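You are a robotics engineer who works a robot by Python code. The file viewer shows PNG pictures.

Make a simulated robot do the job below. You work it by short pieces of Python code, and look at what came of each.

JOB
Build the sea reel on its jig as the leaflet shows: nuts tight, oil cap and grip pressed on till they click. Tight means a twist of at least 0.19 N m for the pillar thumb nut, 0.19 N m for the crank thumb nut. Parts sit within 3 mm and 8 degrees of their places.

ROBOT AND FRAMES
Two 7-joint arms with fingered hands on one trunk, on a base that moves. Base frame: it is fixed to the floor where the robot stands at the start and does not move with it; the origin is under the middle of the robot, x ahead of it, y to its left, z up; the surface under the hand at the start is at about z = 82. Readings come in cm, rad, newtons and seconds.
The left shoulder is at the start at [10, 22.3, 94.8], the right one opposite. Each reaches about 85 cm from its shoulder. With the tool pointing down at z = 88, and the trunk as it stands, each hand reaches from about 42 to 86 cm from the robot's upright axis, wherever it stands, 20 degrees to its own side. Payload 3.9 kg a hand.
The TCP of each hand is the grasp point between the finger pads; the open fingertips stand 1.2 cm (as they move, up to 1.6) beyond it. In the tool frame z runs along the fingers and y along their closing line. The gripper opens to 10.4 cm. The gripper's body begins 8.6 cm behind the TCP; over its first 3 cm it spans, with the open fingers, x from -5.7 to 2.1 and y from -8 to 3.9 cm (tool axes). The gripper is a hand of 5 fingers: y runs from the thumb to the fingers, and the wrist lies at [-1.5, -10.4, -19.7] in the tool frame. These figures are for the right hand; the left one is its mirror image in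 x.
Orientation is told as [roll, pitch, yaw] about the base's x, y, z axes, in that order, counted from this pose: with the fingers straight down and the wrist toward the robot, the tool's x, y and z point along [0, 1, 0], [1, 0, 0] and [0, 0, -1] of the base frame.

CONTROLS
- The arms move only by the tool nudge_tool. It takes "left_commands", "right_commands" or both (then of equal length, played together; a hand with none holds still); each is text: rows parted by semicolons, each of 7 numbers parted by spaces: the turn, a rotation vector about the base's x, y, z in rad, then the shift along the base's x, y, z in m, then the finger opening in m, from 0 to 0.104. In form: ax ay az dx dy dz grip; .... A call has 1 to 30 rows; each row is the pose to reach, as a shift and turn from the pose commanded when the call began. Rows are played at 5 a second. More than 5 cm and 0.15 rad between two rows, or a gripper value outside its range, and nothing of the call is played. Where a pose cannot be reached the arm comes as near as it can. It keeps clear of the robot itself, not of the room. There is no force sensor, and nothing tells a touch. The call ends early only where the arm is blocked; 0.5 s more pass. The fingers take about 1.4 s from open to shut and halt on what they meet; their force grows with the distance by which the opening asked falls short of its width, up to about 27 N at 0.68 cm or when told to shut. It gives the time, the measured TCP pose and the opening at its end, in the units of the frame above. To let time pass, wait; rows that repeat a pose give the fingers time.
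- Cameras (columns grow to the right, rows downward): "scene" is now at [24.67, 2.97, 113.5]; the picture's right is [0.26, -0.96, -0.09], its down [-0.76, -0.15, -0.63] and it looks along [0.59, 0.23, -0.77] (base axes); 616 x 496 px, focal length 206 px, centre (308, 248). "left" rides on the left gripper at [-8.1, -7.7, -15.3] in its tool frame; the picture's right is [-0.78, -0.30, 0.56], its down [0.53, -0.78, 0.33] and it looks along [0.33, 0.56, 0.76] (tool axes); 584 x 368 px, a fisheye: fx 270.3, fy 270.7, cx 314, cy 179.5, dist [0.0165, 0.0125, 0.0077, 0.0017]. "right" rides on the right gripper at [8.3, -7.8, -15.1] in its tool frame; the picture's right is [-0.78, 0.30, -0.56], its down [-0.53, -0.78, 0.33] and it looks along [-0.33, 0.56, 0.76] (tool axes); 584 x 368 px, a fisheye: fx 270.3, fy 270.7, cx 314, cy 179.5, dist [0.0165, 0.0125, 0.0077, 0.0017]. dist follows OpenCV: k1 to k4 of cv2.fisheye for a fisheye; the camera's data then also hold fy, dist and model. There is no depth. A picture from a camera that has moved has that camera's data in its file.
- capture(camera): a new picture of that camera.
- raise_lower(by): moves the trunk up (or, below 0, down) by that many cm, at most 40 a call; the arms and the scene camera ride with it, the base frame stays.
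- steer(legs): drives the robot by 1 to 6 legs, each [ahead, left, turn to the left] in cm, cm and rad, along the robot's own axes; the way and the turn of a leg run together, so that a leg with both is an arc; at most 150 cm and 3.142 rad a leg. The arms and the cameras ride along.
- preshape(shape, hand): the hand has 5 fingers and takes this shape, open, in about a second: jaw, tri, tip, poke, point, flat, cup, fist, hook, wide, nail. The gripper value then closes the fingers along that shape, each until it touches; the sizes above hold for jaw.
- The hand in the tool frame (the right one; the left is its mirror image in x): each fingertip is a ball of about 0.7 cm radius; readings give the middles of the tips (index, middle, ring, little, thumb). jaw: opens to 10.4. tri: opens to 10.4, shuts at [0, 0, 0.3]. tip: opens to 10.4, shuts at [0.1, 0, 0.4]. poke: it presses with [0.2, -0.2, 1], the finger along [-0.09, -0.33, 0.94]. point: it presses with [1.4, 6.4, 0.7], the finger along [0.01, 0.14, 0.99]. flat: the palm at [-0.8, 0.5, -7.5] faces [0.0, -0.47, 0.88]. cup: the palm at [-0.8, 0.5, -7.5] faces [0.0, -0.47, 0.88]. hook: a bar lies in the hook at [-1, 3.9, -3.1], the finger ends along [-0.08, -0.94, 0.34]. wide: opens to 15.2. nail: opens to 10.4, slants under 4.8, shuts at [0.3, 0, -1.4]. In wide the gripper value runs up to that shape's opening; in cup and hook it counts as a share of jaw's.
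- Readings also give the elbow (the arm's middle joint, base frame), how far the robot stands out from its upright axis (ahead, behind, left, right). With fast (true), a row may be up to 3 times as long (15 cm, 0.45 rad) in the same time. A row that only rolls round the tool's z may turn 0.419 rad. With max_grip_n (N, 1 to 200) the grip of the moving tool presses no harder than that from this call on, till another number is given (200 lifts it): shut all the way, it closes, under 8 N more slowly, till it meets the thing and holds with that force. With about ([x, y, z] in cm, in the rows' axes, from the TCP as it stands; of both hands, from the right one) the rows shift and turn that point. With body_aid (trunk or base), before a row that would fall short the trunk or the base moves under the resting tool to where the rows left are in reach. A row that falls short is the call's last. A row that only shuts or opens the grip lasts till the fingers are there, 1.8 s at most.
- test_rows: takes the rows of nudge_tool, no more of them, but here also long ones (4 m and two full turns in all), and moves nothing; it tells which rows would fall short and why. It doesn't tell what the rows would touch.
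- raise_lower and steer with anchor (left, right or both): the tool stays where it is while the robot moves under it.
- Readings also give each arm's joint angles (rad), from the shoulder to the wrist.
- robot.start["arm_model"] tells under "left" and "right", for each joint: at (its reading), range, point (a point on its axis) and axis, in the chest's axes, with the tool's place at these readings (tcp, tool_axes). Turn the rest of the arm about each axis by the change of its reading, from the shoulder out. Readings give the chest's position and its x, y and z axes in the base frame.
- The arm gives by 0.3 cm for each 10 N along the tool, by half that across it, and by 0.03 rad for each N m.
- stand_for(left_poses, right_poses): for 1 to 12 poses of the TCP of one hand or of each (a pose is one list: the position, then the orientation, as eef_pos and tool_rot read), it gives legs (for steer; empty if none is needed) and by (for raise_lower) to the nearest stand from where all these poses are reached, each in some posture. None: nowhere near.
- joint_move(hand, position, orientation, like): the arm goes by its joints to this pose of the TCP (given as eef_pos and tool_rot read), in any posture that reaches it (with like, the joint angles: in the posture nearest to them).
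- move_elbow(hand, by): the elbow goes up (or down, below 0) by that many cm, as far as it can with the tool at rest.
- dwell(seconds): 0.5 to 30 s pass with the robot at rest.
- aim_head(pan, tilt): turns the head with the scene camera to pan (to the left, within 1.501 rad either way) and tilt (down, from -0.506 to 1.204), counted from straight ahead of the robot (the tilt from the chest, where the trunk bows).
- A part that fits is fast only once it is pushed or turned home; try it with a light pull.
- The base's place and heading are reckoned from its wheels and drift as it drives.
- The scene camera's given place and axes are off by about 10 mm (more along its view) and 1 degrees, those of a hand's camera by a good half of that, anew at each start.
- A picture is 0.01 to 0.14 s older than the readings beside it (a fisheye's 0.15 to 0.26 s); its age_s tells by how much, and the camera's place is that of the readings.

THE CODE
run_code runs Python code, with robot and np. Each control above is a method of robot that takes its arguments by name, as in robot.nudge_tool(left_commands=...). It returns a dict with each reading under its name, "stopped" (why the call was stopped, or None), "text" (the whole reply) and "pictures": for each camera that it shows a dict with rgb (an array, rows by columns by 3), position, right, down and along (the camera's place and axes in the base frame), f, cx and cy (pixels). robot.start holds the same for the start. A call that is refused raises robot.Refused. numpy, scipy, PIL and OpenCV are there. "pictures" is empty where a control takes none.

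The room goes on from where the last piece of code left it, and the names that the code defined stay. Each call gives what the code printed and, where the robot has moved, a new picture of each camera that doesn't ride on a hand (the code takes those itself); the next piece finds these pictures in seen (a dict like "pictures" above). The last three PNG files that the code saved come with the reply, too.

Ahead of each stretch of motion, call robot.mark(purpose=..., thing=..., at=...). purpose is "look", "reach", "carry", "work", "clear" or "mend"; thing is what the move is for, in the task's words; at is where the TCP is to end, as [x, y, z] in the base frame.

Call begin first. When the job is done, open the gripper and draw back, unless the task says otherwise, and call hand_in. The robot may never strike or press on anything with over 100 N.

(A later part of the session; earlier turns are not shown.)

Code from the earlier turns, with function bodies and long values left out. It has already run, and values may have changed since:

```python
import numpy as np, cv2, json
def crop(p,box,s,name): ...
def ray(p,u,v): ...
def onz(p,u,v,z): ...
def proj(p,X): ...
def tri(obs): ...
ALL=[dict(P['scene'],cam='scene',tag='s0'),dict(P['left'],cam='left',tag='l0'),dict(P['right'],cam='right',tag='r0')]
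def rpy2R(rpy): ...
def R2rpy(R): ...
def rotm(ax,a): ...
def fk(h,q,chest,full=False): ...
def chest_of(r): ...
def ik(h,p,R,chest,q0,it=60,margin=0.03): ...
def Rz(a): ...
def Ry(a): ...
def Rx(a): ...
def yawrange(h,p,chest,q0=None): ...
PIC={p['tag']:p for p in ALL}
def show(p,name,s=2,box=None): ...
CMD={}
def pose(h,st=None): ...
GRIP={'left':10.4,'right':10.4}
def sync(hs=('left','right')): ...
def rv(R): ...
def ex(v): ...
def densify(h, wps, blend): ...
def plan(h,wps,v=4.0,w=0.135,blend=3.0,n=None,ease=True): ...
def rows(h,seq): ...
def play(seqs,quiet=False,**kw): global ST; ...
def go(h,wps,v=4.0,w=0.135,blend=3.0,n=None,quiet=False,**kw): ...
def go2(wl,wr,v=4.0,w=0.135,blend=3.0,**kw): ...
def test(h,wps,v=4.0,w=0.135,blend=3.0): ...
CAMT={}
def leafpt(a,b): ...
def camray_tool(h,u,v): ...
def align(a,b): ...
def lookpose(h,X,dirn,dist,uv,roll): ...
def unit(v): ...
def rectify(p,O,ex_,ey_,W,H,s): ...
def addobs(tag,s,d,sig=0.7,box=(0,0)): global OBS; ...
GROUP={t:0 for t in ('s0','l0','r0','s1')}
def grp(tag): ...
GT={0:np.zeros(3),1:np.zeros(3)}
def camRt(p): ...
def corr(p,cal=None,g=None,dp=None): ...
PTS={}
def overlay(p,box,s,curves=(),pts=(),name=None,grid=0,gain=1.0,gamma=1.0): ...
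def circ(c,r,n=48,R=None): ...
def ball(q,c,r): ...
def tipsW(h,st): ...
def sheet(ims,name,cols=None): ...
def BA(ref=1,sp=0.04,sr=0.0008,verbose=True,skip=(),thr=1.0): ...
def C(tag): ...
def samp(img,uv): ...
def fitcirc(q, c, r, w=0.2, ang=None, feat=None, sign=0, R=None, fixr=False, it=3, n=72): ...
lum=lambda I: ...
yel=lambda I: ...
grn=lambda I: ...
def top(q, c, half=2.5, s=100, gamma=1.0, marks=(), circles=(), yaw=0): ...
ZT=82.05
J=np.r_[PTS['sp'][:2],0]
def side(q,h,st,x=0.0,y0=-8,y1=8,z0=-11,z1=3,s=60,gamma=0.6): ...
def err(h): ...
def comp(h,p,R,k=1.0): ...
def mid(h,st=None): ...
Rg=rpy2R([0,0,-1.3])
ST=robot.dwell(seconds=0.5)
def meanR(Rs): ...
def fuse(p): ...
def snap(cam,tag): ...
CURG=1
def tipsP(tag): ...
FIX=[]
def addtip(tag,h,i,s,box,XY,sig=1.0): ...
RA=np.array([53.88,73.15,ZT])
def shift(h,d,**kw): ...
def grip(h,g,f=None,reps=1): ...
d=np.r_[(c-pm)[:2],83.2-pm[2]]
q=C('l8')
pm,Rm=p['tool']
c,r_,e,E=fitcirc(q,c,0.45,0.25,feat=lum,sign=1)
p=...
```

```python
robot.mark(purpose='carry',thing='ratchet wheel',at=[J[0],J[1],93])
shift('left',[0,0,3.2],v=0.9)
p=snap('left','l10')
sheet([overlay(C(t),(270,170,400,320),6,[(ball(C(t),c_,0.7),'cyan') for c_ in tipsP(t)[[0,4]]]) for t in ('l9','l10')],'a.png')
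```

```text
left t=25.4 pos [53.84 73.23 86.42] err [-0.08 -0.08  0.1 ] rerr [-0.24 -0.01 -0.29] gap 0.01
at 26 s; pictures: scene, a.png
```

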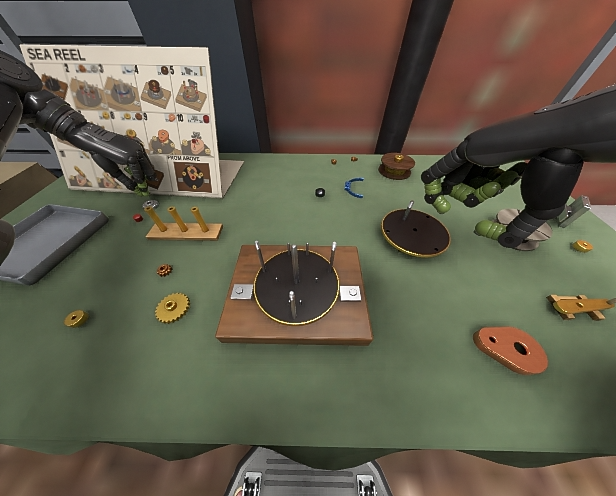

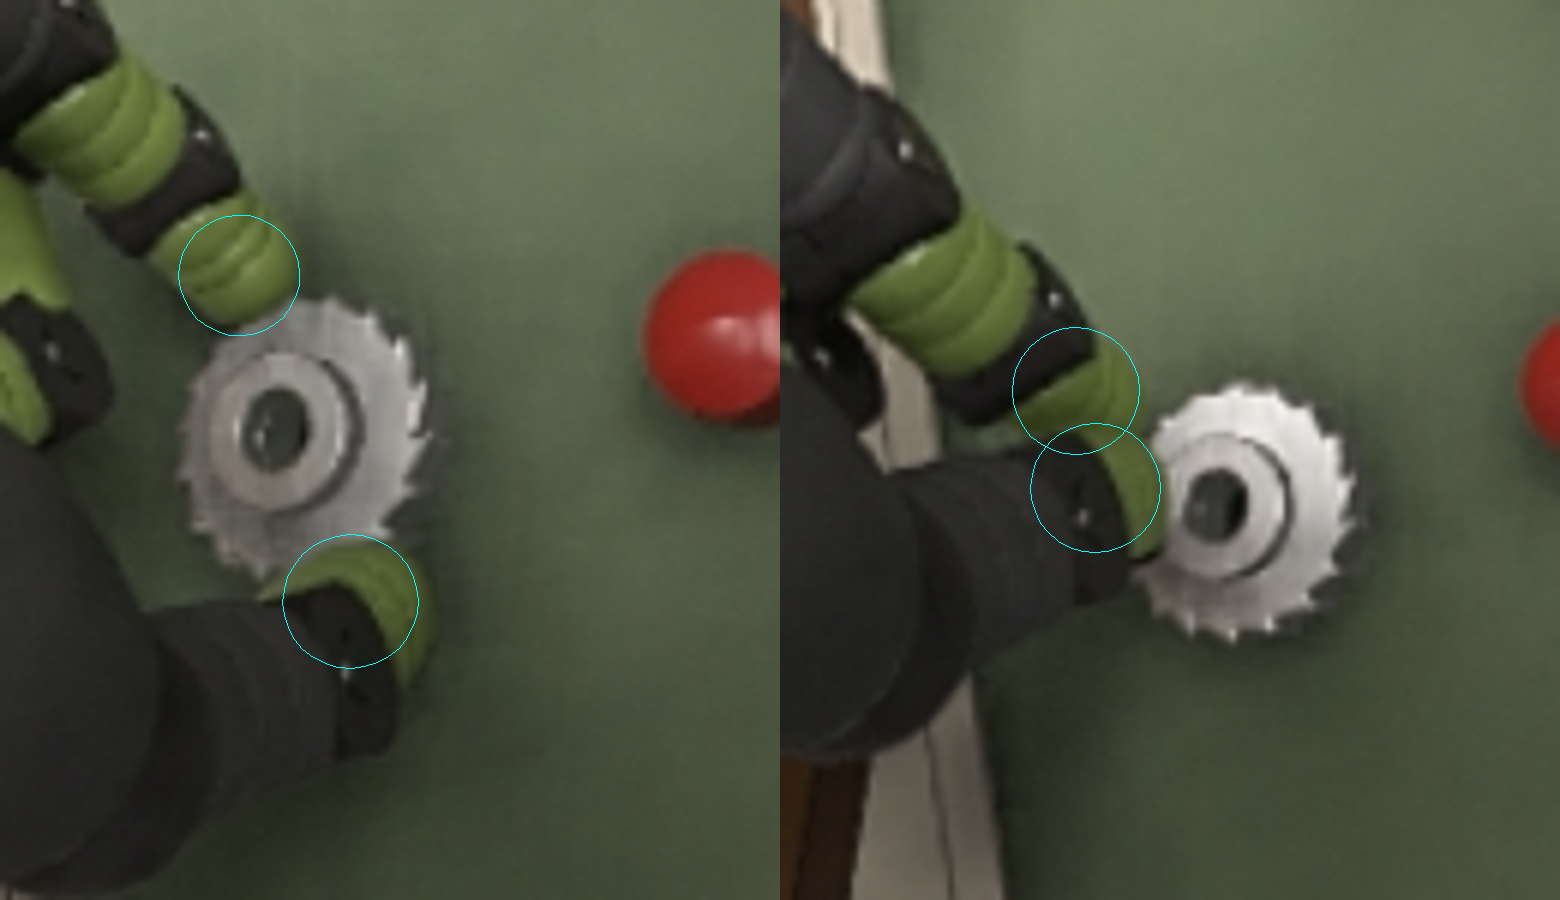

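```python
def tric(obs):
    # obs: list of (camera, 3D centre found on an assumed plane)
    return tri([(q,*proj(q,c)[0]) for q,c in obs])
c10=fitcirc(C('l10'),[53.9,73.15,83.05],0.45,0.25,feat=lum,sign=1)[0]; print(c10)
robot.mark(purpose='mend',thing='ratchet wheel',at=[c10[0],c10[1],81.3])
ST=robot.preshape(shape='nail',hand='left'); GRIP['left']=10.4
pm,Rm=PIC['l10']['tool']
d=np.r_[(c10-pm-Rm@np.array([-0.2,-0.05,0]))[:2],84.3-pm[2]]; print(d)
go('left',[(CMD['left'][0]+d,None,4.1)],n=5)
print(ST['left_fingertips'])
p=snap('left','l11'); q=C('l11'); pm,Rm=p['tool']
c,r_,e,E=fitcirc(q,c10,0.45,0.25,feat=lum,sign=1); print(c,r_,e,pm,Rm.T@(c-pm))
sheet([overlay(C(t),(250,150,400,320),6,[(ball(C(t),c_,0.7),'cyan') for c_ in tipsP(t)[[0,4]]]) for t in ('l11',)],'a.png')
```

```text
[53.76 73.3  83.05]
[ 0.09  0.06 -2.1 ]
left t=28.2 pos [53.92 73.17 84.31] err [-0.08 -0.2   0.09] rerr [-0.24 -0.01 -0.29] gap 4.2
[[-0.12, 2.78, -1.43], [0.86, -0.25, -4.72], [2.54, -0.69, -5.46], [3.58, -0.81, -6.1], [-0.14, -2.96, -1.58]]
[53.72 73.26 83.05] 0.5802299092741642 0.15040138432024924 [53.95 73.22 84.33] [-0.21 -0.1   1.28]
at 28 s; pictures: scene, a.png
```

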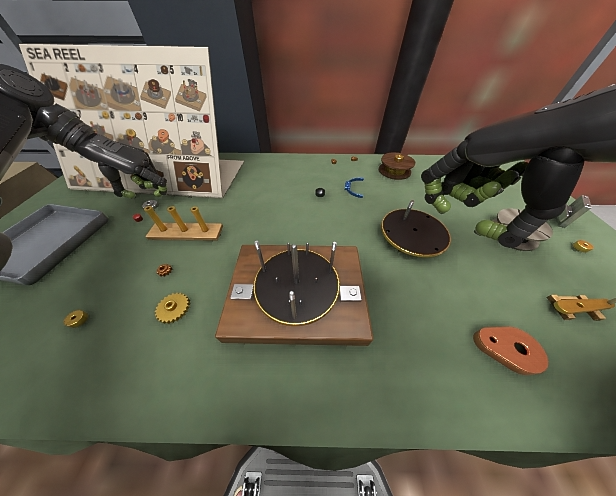

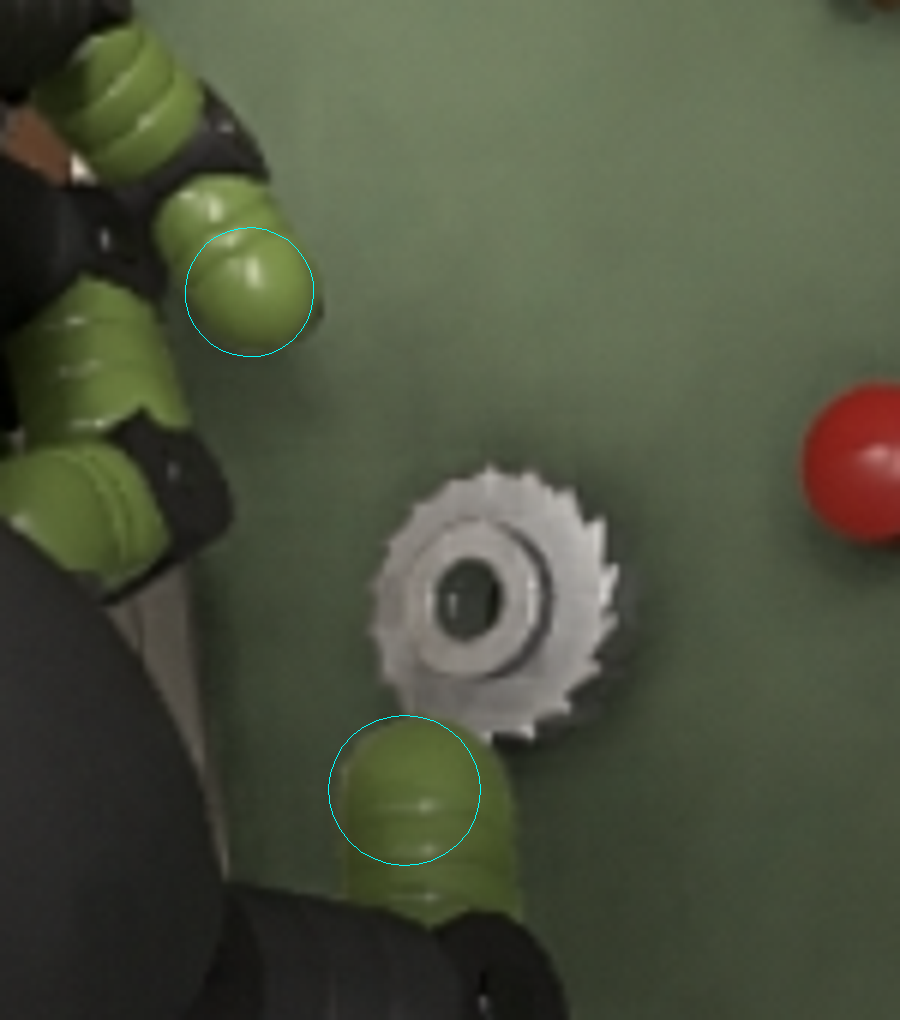

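```python
c=onz(q,250+467/6-.5,150+600/6-.5,83.05); print(c,Rm.T@(c-pm))
d=np.r_[(c-pm-Rm@np.array([-0.2,-0.08,0]))[:2],81.05-pm[2]]; print(d)
robot.mark(purpose='reach',thing='ratchet wheel',at=list(CMD['left'][0]+d))
shift('left',d,v=1.2)
print(ST['left_fingertips'])
p=snap('left','l12')
grip('left',0,5)
p=snap('left','l13')
robot.mark(purpose='carry',thing='ratchet wheel',at=[J[0],J[1],93])
go('left',[(CMD['left'][0]+[0,0,3.2],)],v=0.9)
print(ST['left_fingertips'])
p=snap('left','l14')
sheet([overlay(C(t),(265,160,375,300),5,[(ball(C(t),c_,0.7),'cyan') for c_ in tipsP(t)[[0,4]]]) for t in ('l12','l13','l14')],'a.png')
```

```text
[53.83 73.7  83.05] [ 0.01 -0.49  1.28]
[ 0.09  0.45 -3.28]
left t=29.5 pos [53.89 73.52 81.26] err [-0.2  -0.3   0.32] rerr [-0.32 -0.15 -0.29] gap 4.21
[[-0.08, 2.66, -1.48], [0.86, -0.25, -4.72], [2.54, -0.69, -5.46], [3.58, -0.81, -6.1], [-0.14, -2.96, -1.58]]
left t=30.3 pos [53.85 73.53 81.21] err [-0.24 -0.29  0.27] rerr [-0.28 -0.08 -0.29] gap 3.21
tips [-0.26, 2.07, -1.54] [-0.19, -2.45, -1.61]
left t=31.8 pos [53.9  73.67 84.15] err [-0.19 -0.15  0.01] rerr [-0.25  0.05 -0.29] gap 2.56
[[-0.31, 1.99, -1.44], [0.89, -0.23, -5.66], [2.51, -0.62, -6.28], [3.71, -0.58, -6.94], [-0.31, -2.13, -1.52]]
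at 32 s; pictures: scene, a.png
```

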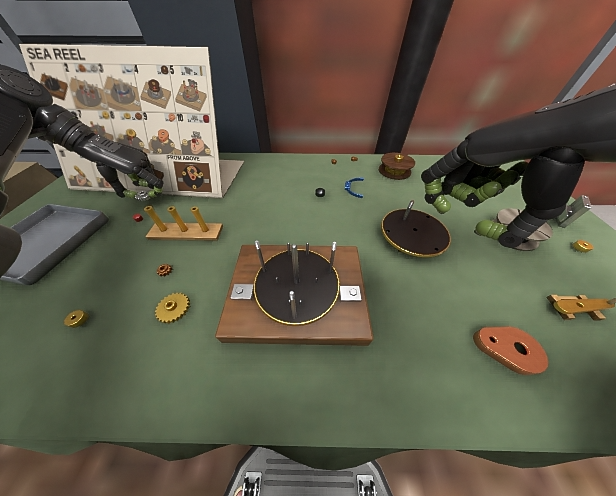

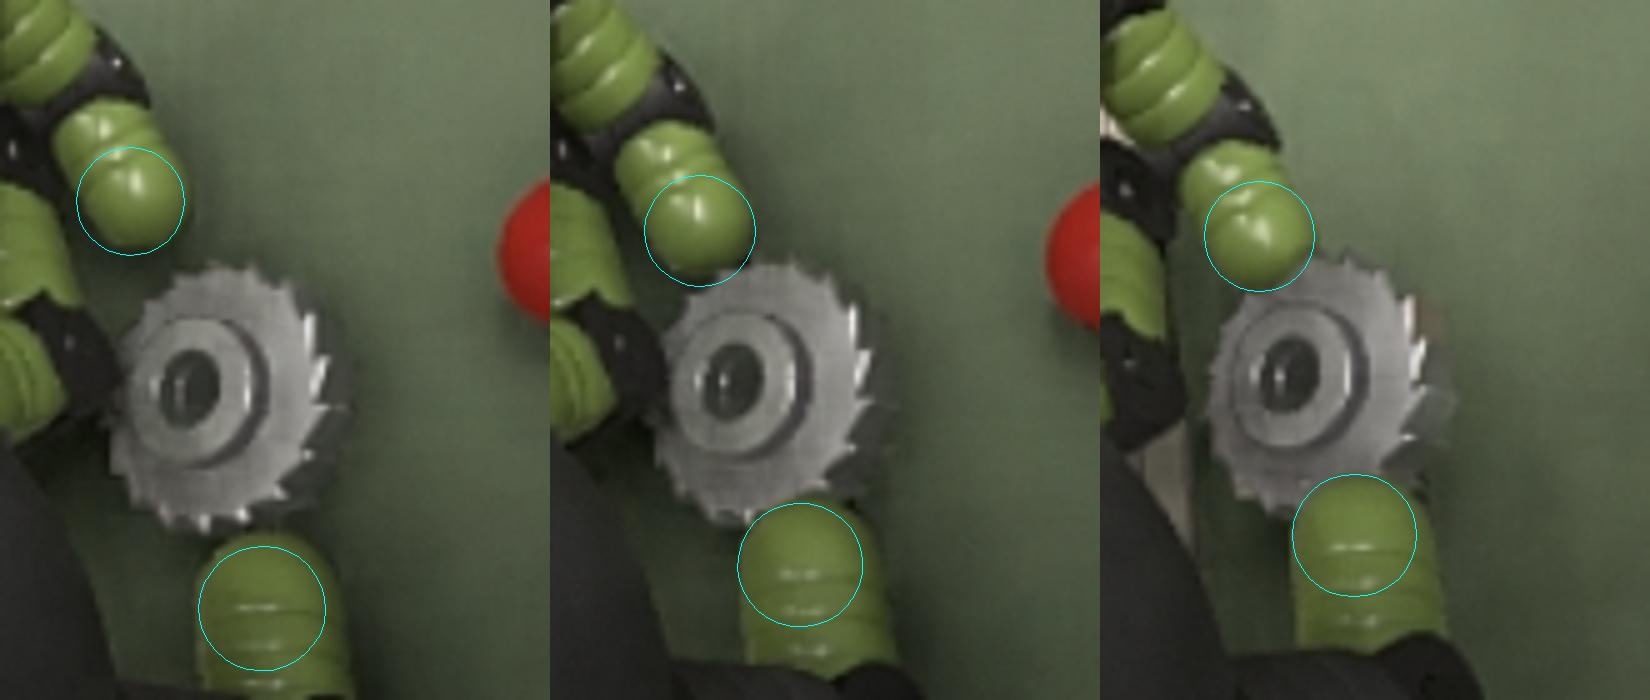

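```python
J=np.r_[PTS['sp'][:2],0]
tgt=np.array([J[0],J[1],95.2])-Rg@np.array([-0.25,0,0])+[0.1,0.15,0]
wps=[((53,71,92),Rg),((45,50,97),Rg),(tgt+[0.5,3,1.2],Rg),(tgt,Rg)]
print(test('left',wps))
go('left',wps,v=3.5)
def snap3(n):
    return snap('left',f'l{n}'),snap('right',f'r{n}'),snap('scene',f's{n}')
def zoom(tag,X,half=2.5,size=600,curves=(),pts=(),gamma=1.0):
    q=C(tag); uv=proj(q,X)[0]; dist=np.linalg.norm(q['position']-X)
    hp=int(np.ceil(half*q['f']/dist*(1.15 if q['cam']=='scene' else 1.05))); s=max(2,int(size/(2*hp)))
    box=(int(round(uv[0]))-hp,int(round(uv[1]))-hp,int(round(uv[0]))+hp,int(round(uv[1]))+hp)
    ZB[tag]=(s,box[:2])
    return overlay(q,box,s,[(proj(q,c),col) for c,col in curves],[(proj(q,c),col) for c,col in pts],gamma=gamma)
ZB={}
def px(tag,X,Y):
    s,b=ZB[tag]; return b[0]+X/s-.5,b[1]+Y/s-.5
snap3(15)
X=PTS['sp']+[0,0,1.2]
sheet([zoom(t,X,3,640,pts=[(PTS['sp'],'red')]) for t in ('l15','r15','s15')],'a.png'); print(ZB)
show(PIC['l15'],'b.png',2)
```

```text
every row is in reach
left fingertips at the last pose, as now bent (base frame): [[37.8, 31.4, 96.7], [38.4, 33.9, 101.0], [39.8, 34.7, 101.6], [41.0, 35.0, 102.2], [36.7, 35.5, 96.8]]
left t=36.2 pos [37.47 33.58 95.11] err [-0.15  0.04 -0.09] rerr [-0.25  0.05 -0.23] gap 2.56
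{'l15': (6, (263, 185)), 'r15': (10, (164, 13)), 's15': (11, (263, 208))}
at 36 s; pictures: scene, a.png, b.png
```

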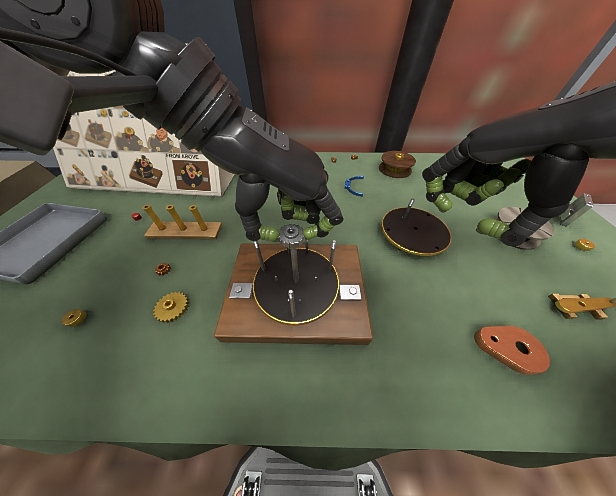

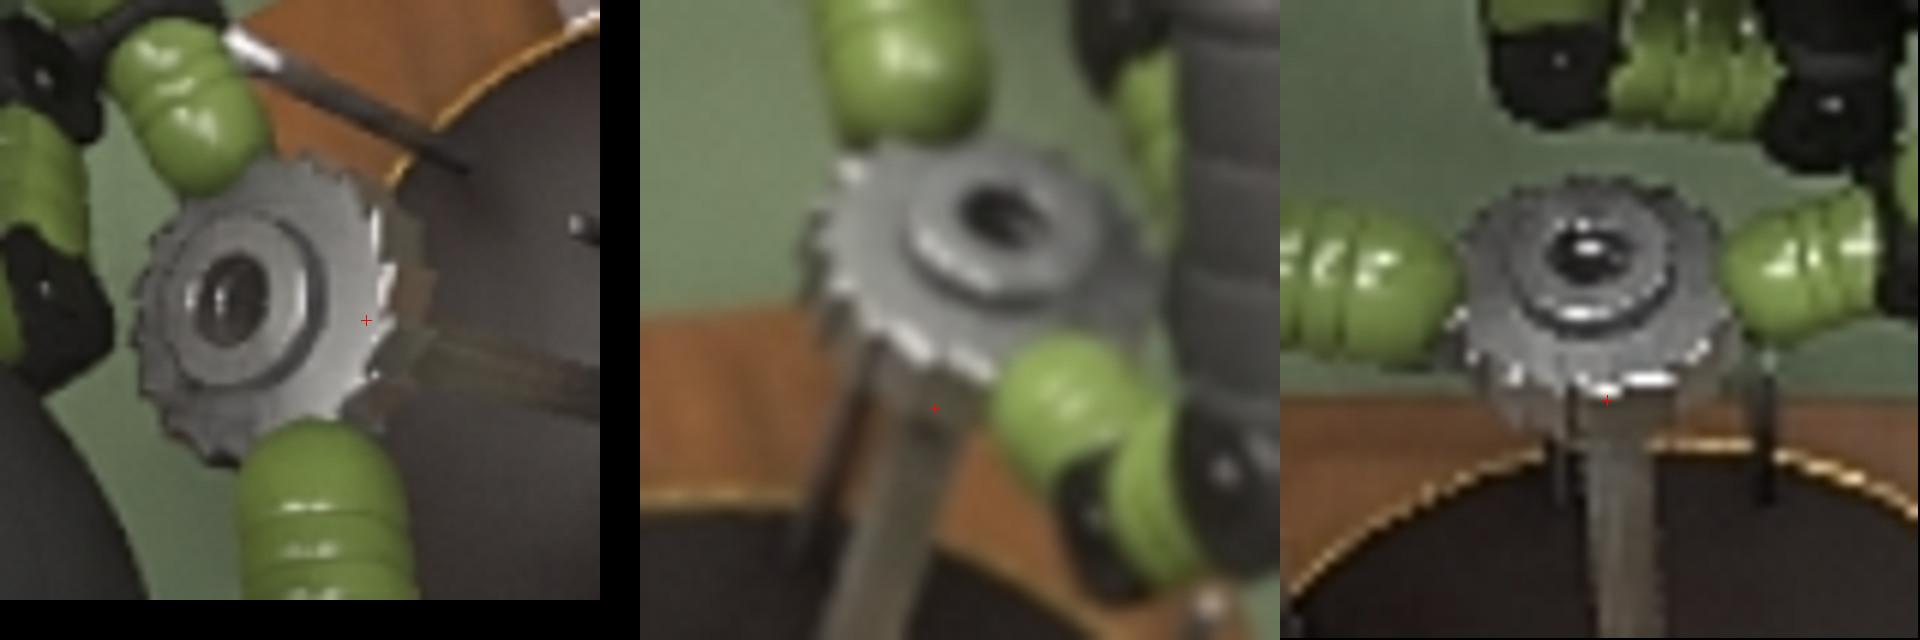

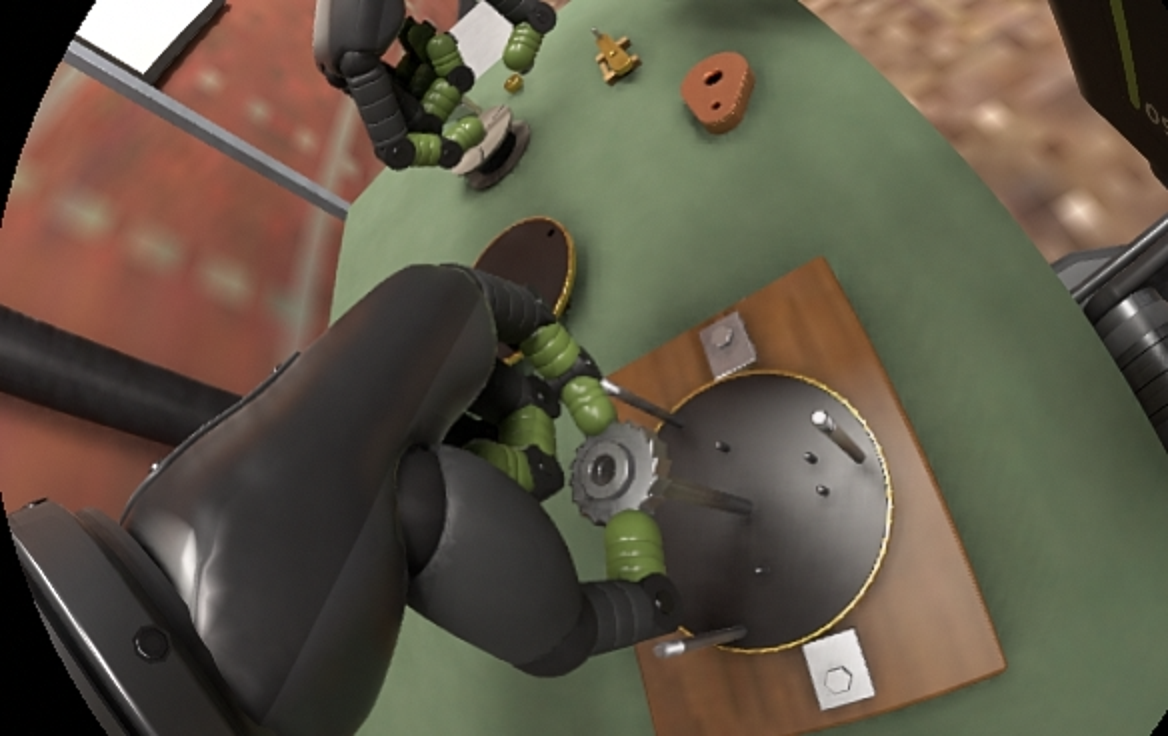

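```python
ZP=85.7; RP=6.52
ADJ={}
def C(tag):
    q=corr(PIC[tag],g=GT.get(grp(tag)))
    if tag in ADJ: q['position']=q['position']+ADJ[tag]
    return q
def loc(tag,z=None,r=None,ang=None):
    ADJ.pop(tag,None)
    z=z or ZP; r=r or RP
    c,r_,e,E=fitcirc(C(tag),J+[0,0,z],r,0.3,feat=yel,sign=1,n=180,ang=ang)
    ADJ[tag]=np.r_[(J-c)[:2],0]; print(tag,'adj',ADJ[tag],'r %.2f rms %.3f n %d'%(r_,e,len(E)))
for t in ('l15','r15','s15'): loc(t)
def tripx(d):
    return tri([(C(t),*px(t,*xy)) for t,xy in d.items()])
H,e=tripx({'l15':(235,299),'r15':(361,217),'s15':(309,252)}); print(H,e,H-J)
def ringsheet(tags,c,Rr,rings,half=2.5,size=640,name='a.png',extra=(),gamma=1.0,pts=()):
    sheet([zoom(t,c,half,size,curves=[(circ(c+Rr@np.array([0,0,dz]),r_,48,Rr),col) for dz,r_,col in rings]+list(extra),gamma=gamma,pts=pts) for t in tags],name)
spl=[(np.array([J+[0,0,85.7],J+[0,0,94.5]]),'cyan')]
ringsheet(('l15','r15','s15'),H,np.eye(3),[(0,0.45,'red'),(0,0.85,'red'),(-0.35,1.6,'red'),(-1.05,1.6,'yellow')],extra=spl)
```

```text
l15 adj [-0.07 -0.1   0.  ] r 6.57 rms 0.018 n 128
r15 adj [-0.02  0.02  0.  ] r 6.52 rms 0.021 n 168
s15 adj [0.02 0.02 0.  ] r 6.49 rms 0.021 n 167
[37.24 33.4  96.96] [array([-0.3, -0.1]), array([-0.1,  0.1]), array([-0.1,  0. ])] [-0.05  0.08 96.96]
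at 36 s; pictures: a.png
```

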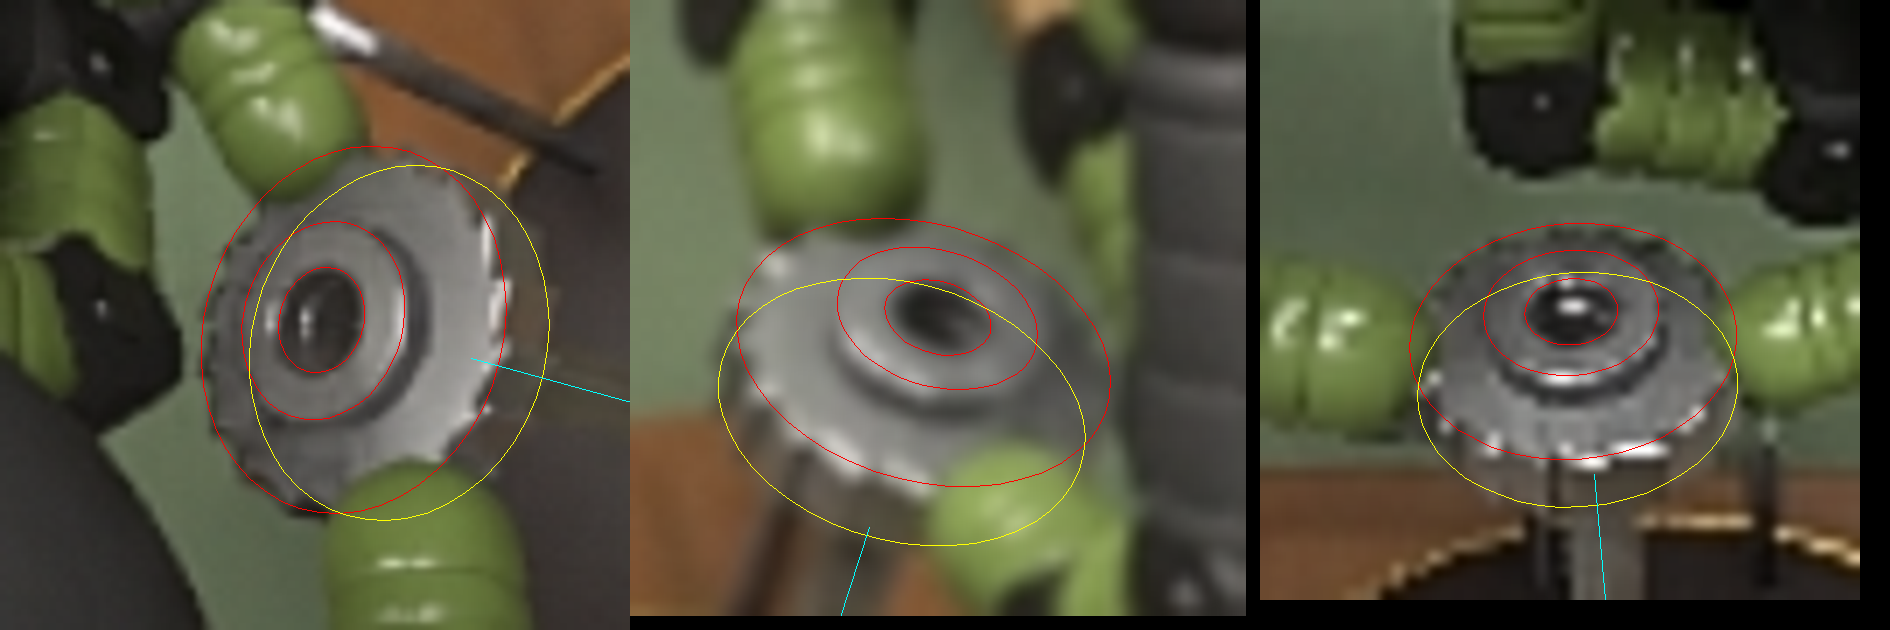

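```python
c0=CMD['left'][0].copy(); dxy=np.r_[(J-H)[:2],0]
go('left',[(c0+dxy+[0,0,-0.9],),(c0+dxy+[0,0,-2.7],)],v=0.6,blend=0)
snap3(16)
for t in ('l16','r16','s16'): loc(t)
ringsheet(('l16','r16','s16'),H+dxy+[0,0,-2.7],np.eye(3),[(0,0.45,'red'),(-0.35,1.6,'red')],extra=spl)
```

```text
left t=37.8 pos [37.67 33.28 92.68] err [-0.   -0.18  0.18] rerr [-0.22 -0.06 -0.23] gap 2.57
l16 adj [-0.08  0.05  0.  ] r 6.58 rms 0.019 n 133
r16 adj [-0.    0.02  0.  ] r 6.52 rms 0.021 n 144
s16 adj [0.05 0.03 0.  ] r 6.50 rms 0.023 n 157
at 38 s; pictures: scene, a.png
```

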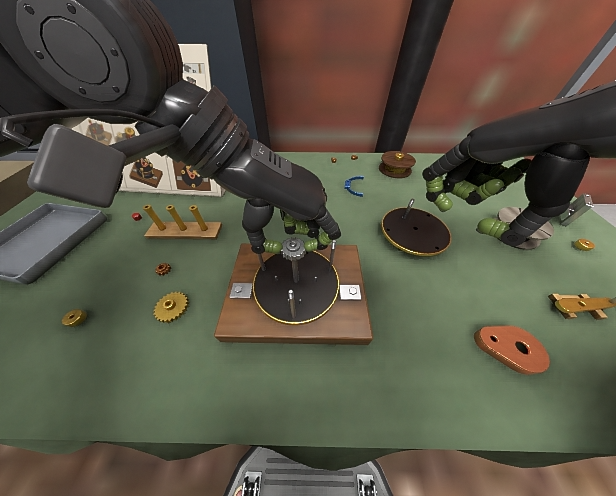

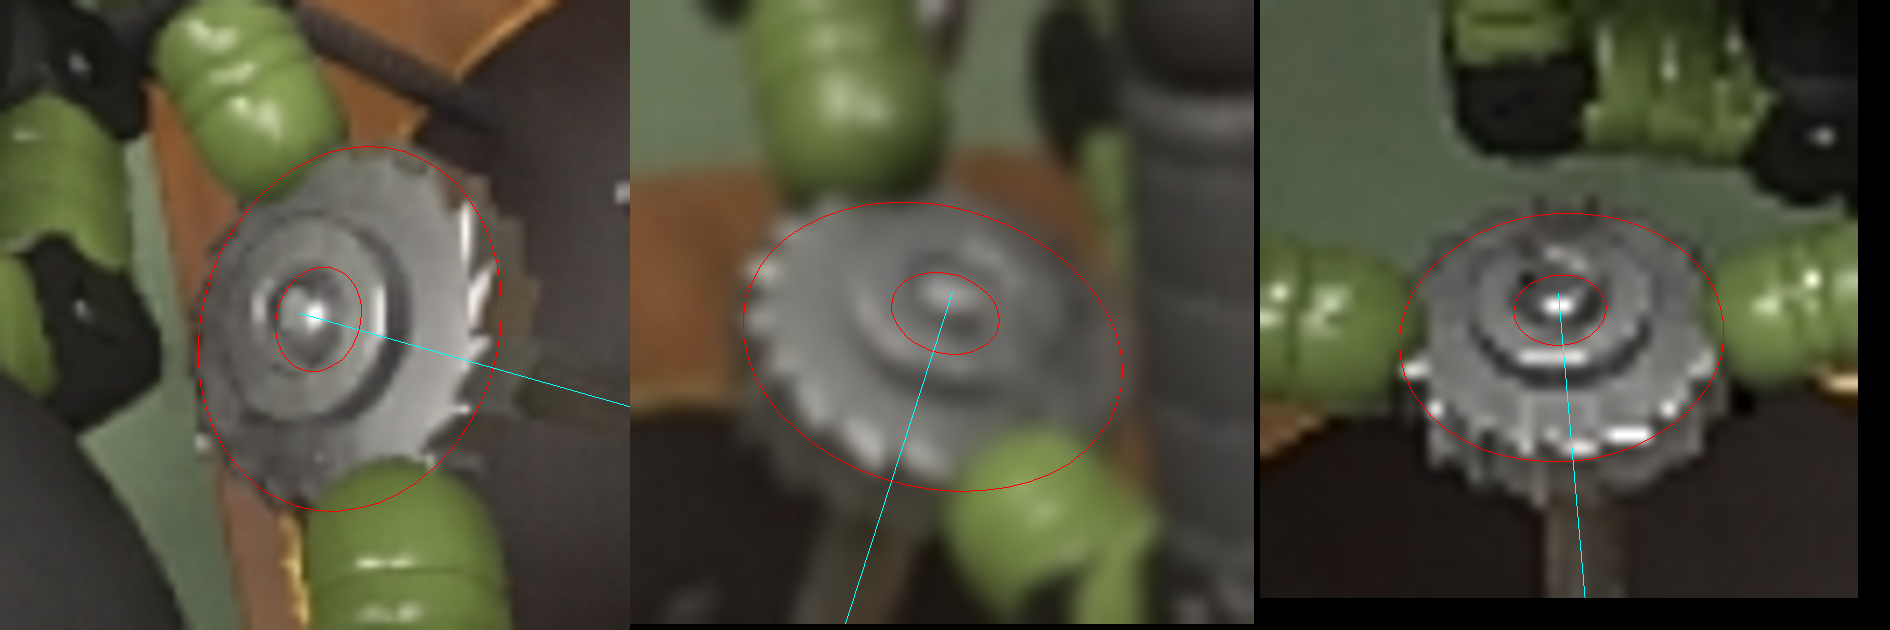

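```python
shift('left',[-0.03,0,-0.6],v=0.6)
robot.mark(purpose='clear',thing='ratchet wheel',at=list(CMD['left'][0]+[0,0,3]))
grip('left',3.9)
snap3(17)
for t in ('l17','r17','s17'): loc(t)
ringsheet(('l17','r17','s17'),J+[0,0,86.8],np.eye(3),[(0,0.45,'red'),(-0.35,1.6,'red')],half=5,gamma=0.8)
```

```text
left t=38.6 pos [37.64 33.35 92.08] err [-0.   -0.11  0.18] rerr [-0.25  0.05 -0.17] gap 2.52
left t=40.1 pos [37.65 33.37 92.1 ] err [ 0.01 -0.09  0.2 ] rerr [-0.25  0.05 -0.23] gap 4.05
tips [-0.15, 2.72, -1.41] [-0.1, -2.83, -1.46]
l17 adj [-0.02 -0.02  0.  ] r 6.62 rms 0.017 n 151
r17 adj [ 0.01 -0.    0.  ] r 6.53 rms 0.026 n 151
s17 adj [0.06 0.03 0.  ] r 6.49 rms 0.025 n 166
at 40 s; pictures: scene, a.png
```

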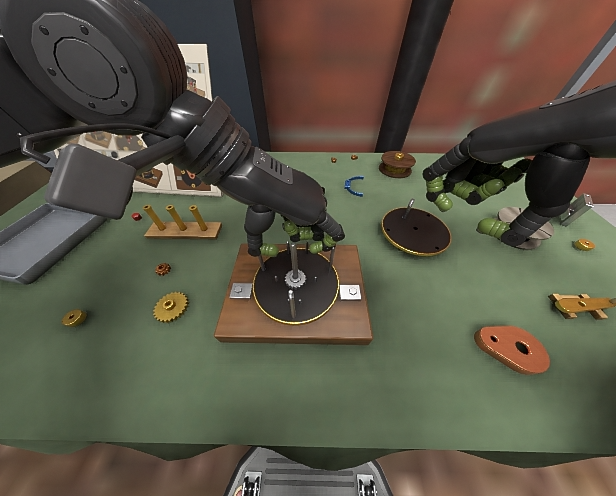

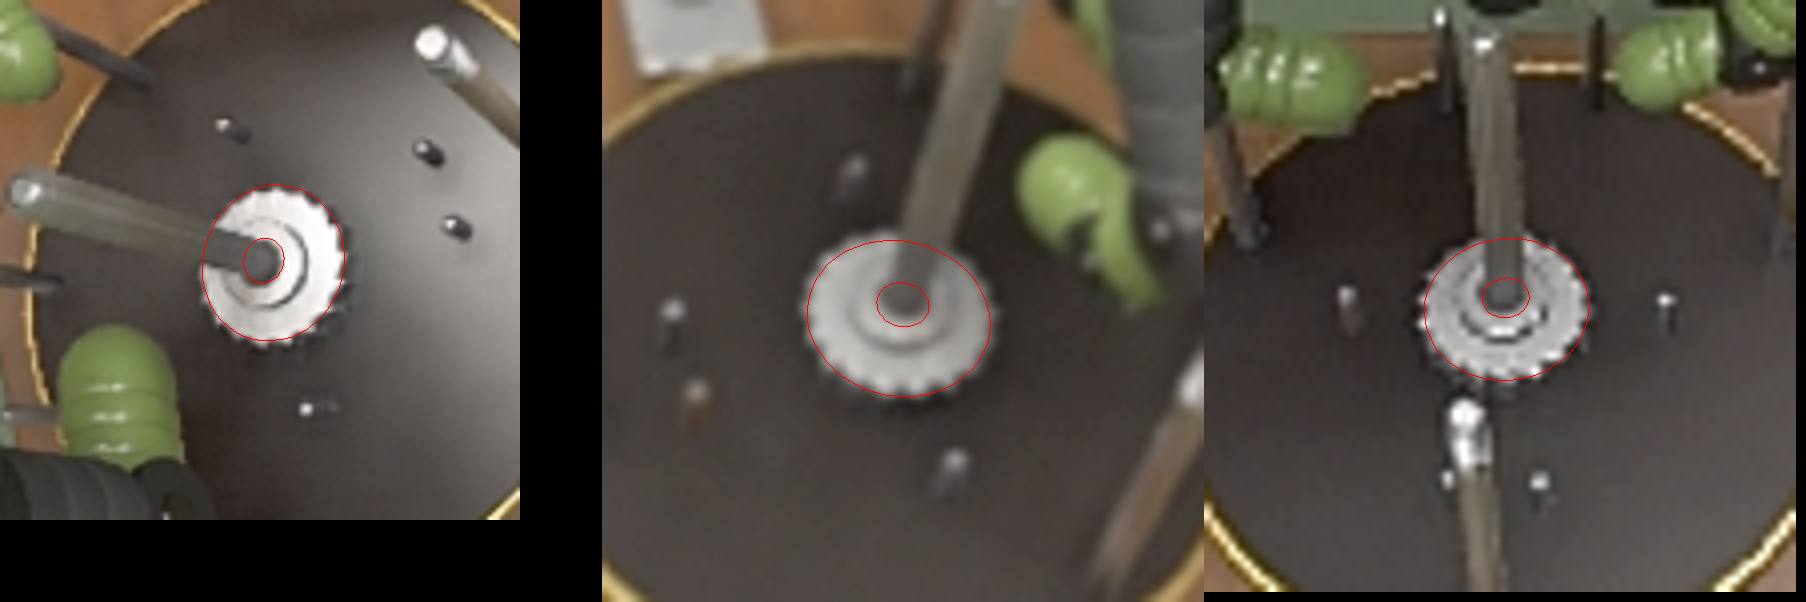

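```python
a=overlay(PIC['s15'],(190,100,370,270),8,name='a.png',gamma=0.55)
b=overlay(PIC['r15'],(130,0,330,130),8,name='b.png',gamma=0.55)
sheet([overlay(PIC['l15'],(190,120,360,350),5,gamma=0.55),overlay(PIC['l15'],(145,0,295,100),6,gamma=0.55)],'c.png')
```

```text
at 40 s; pictures: a.png, b.png, c.png
```

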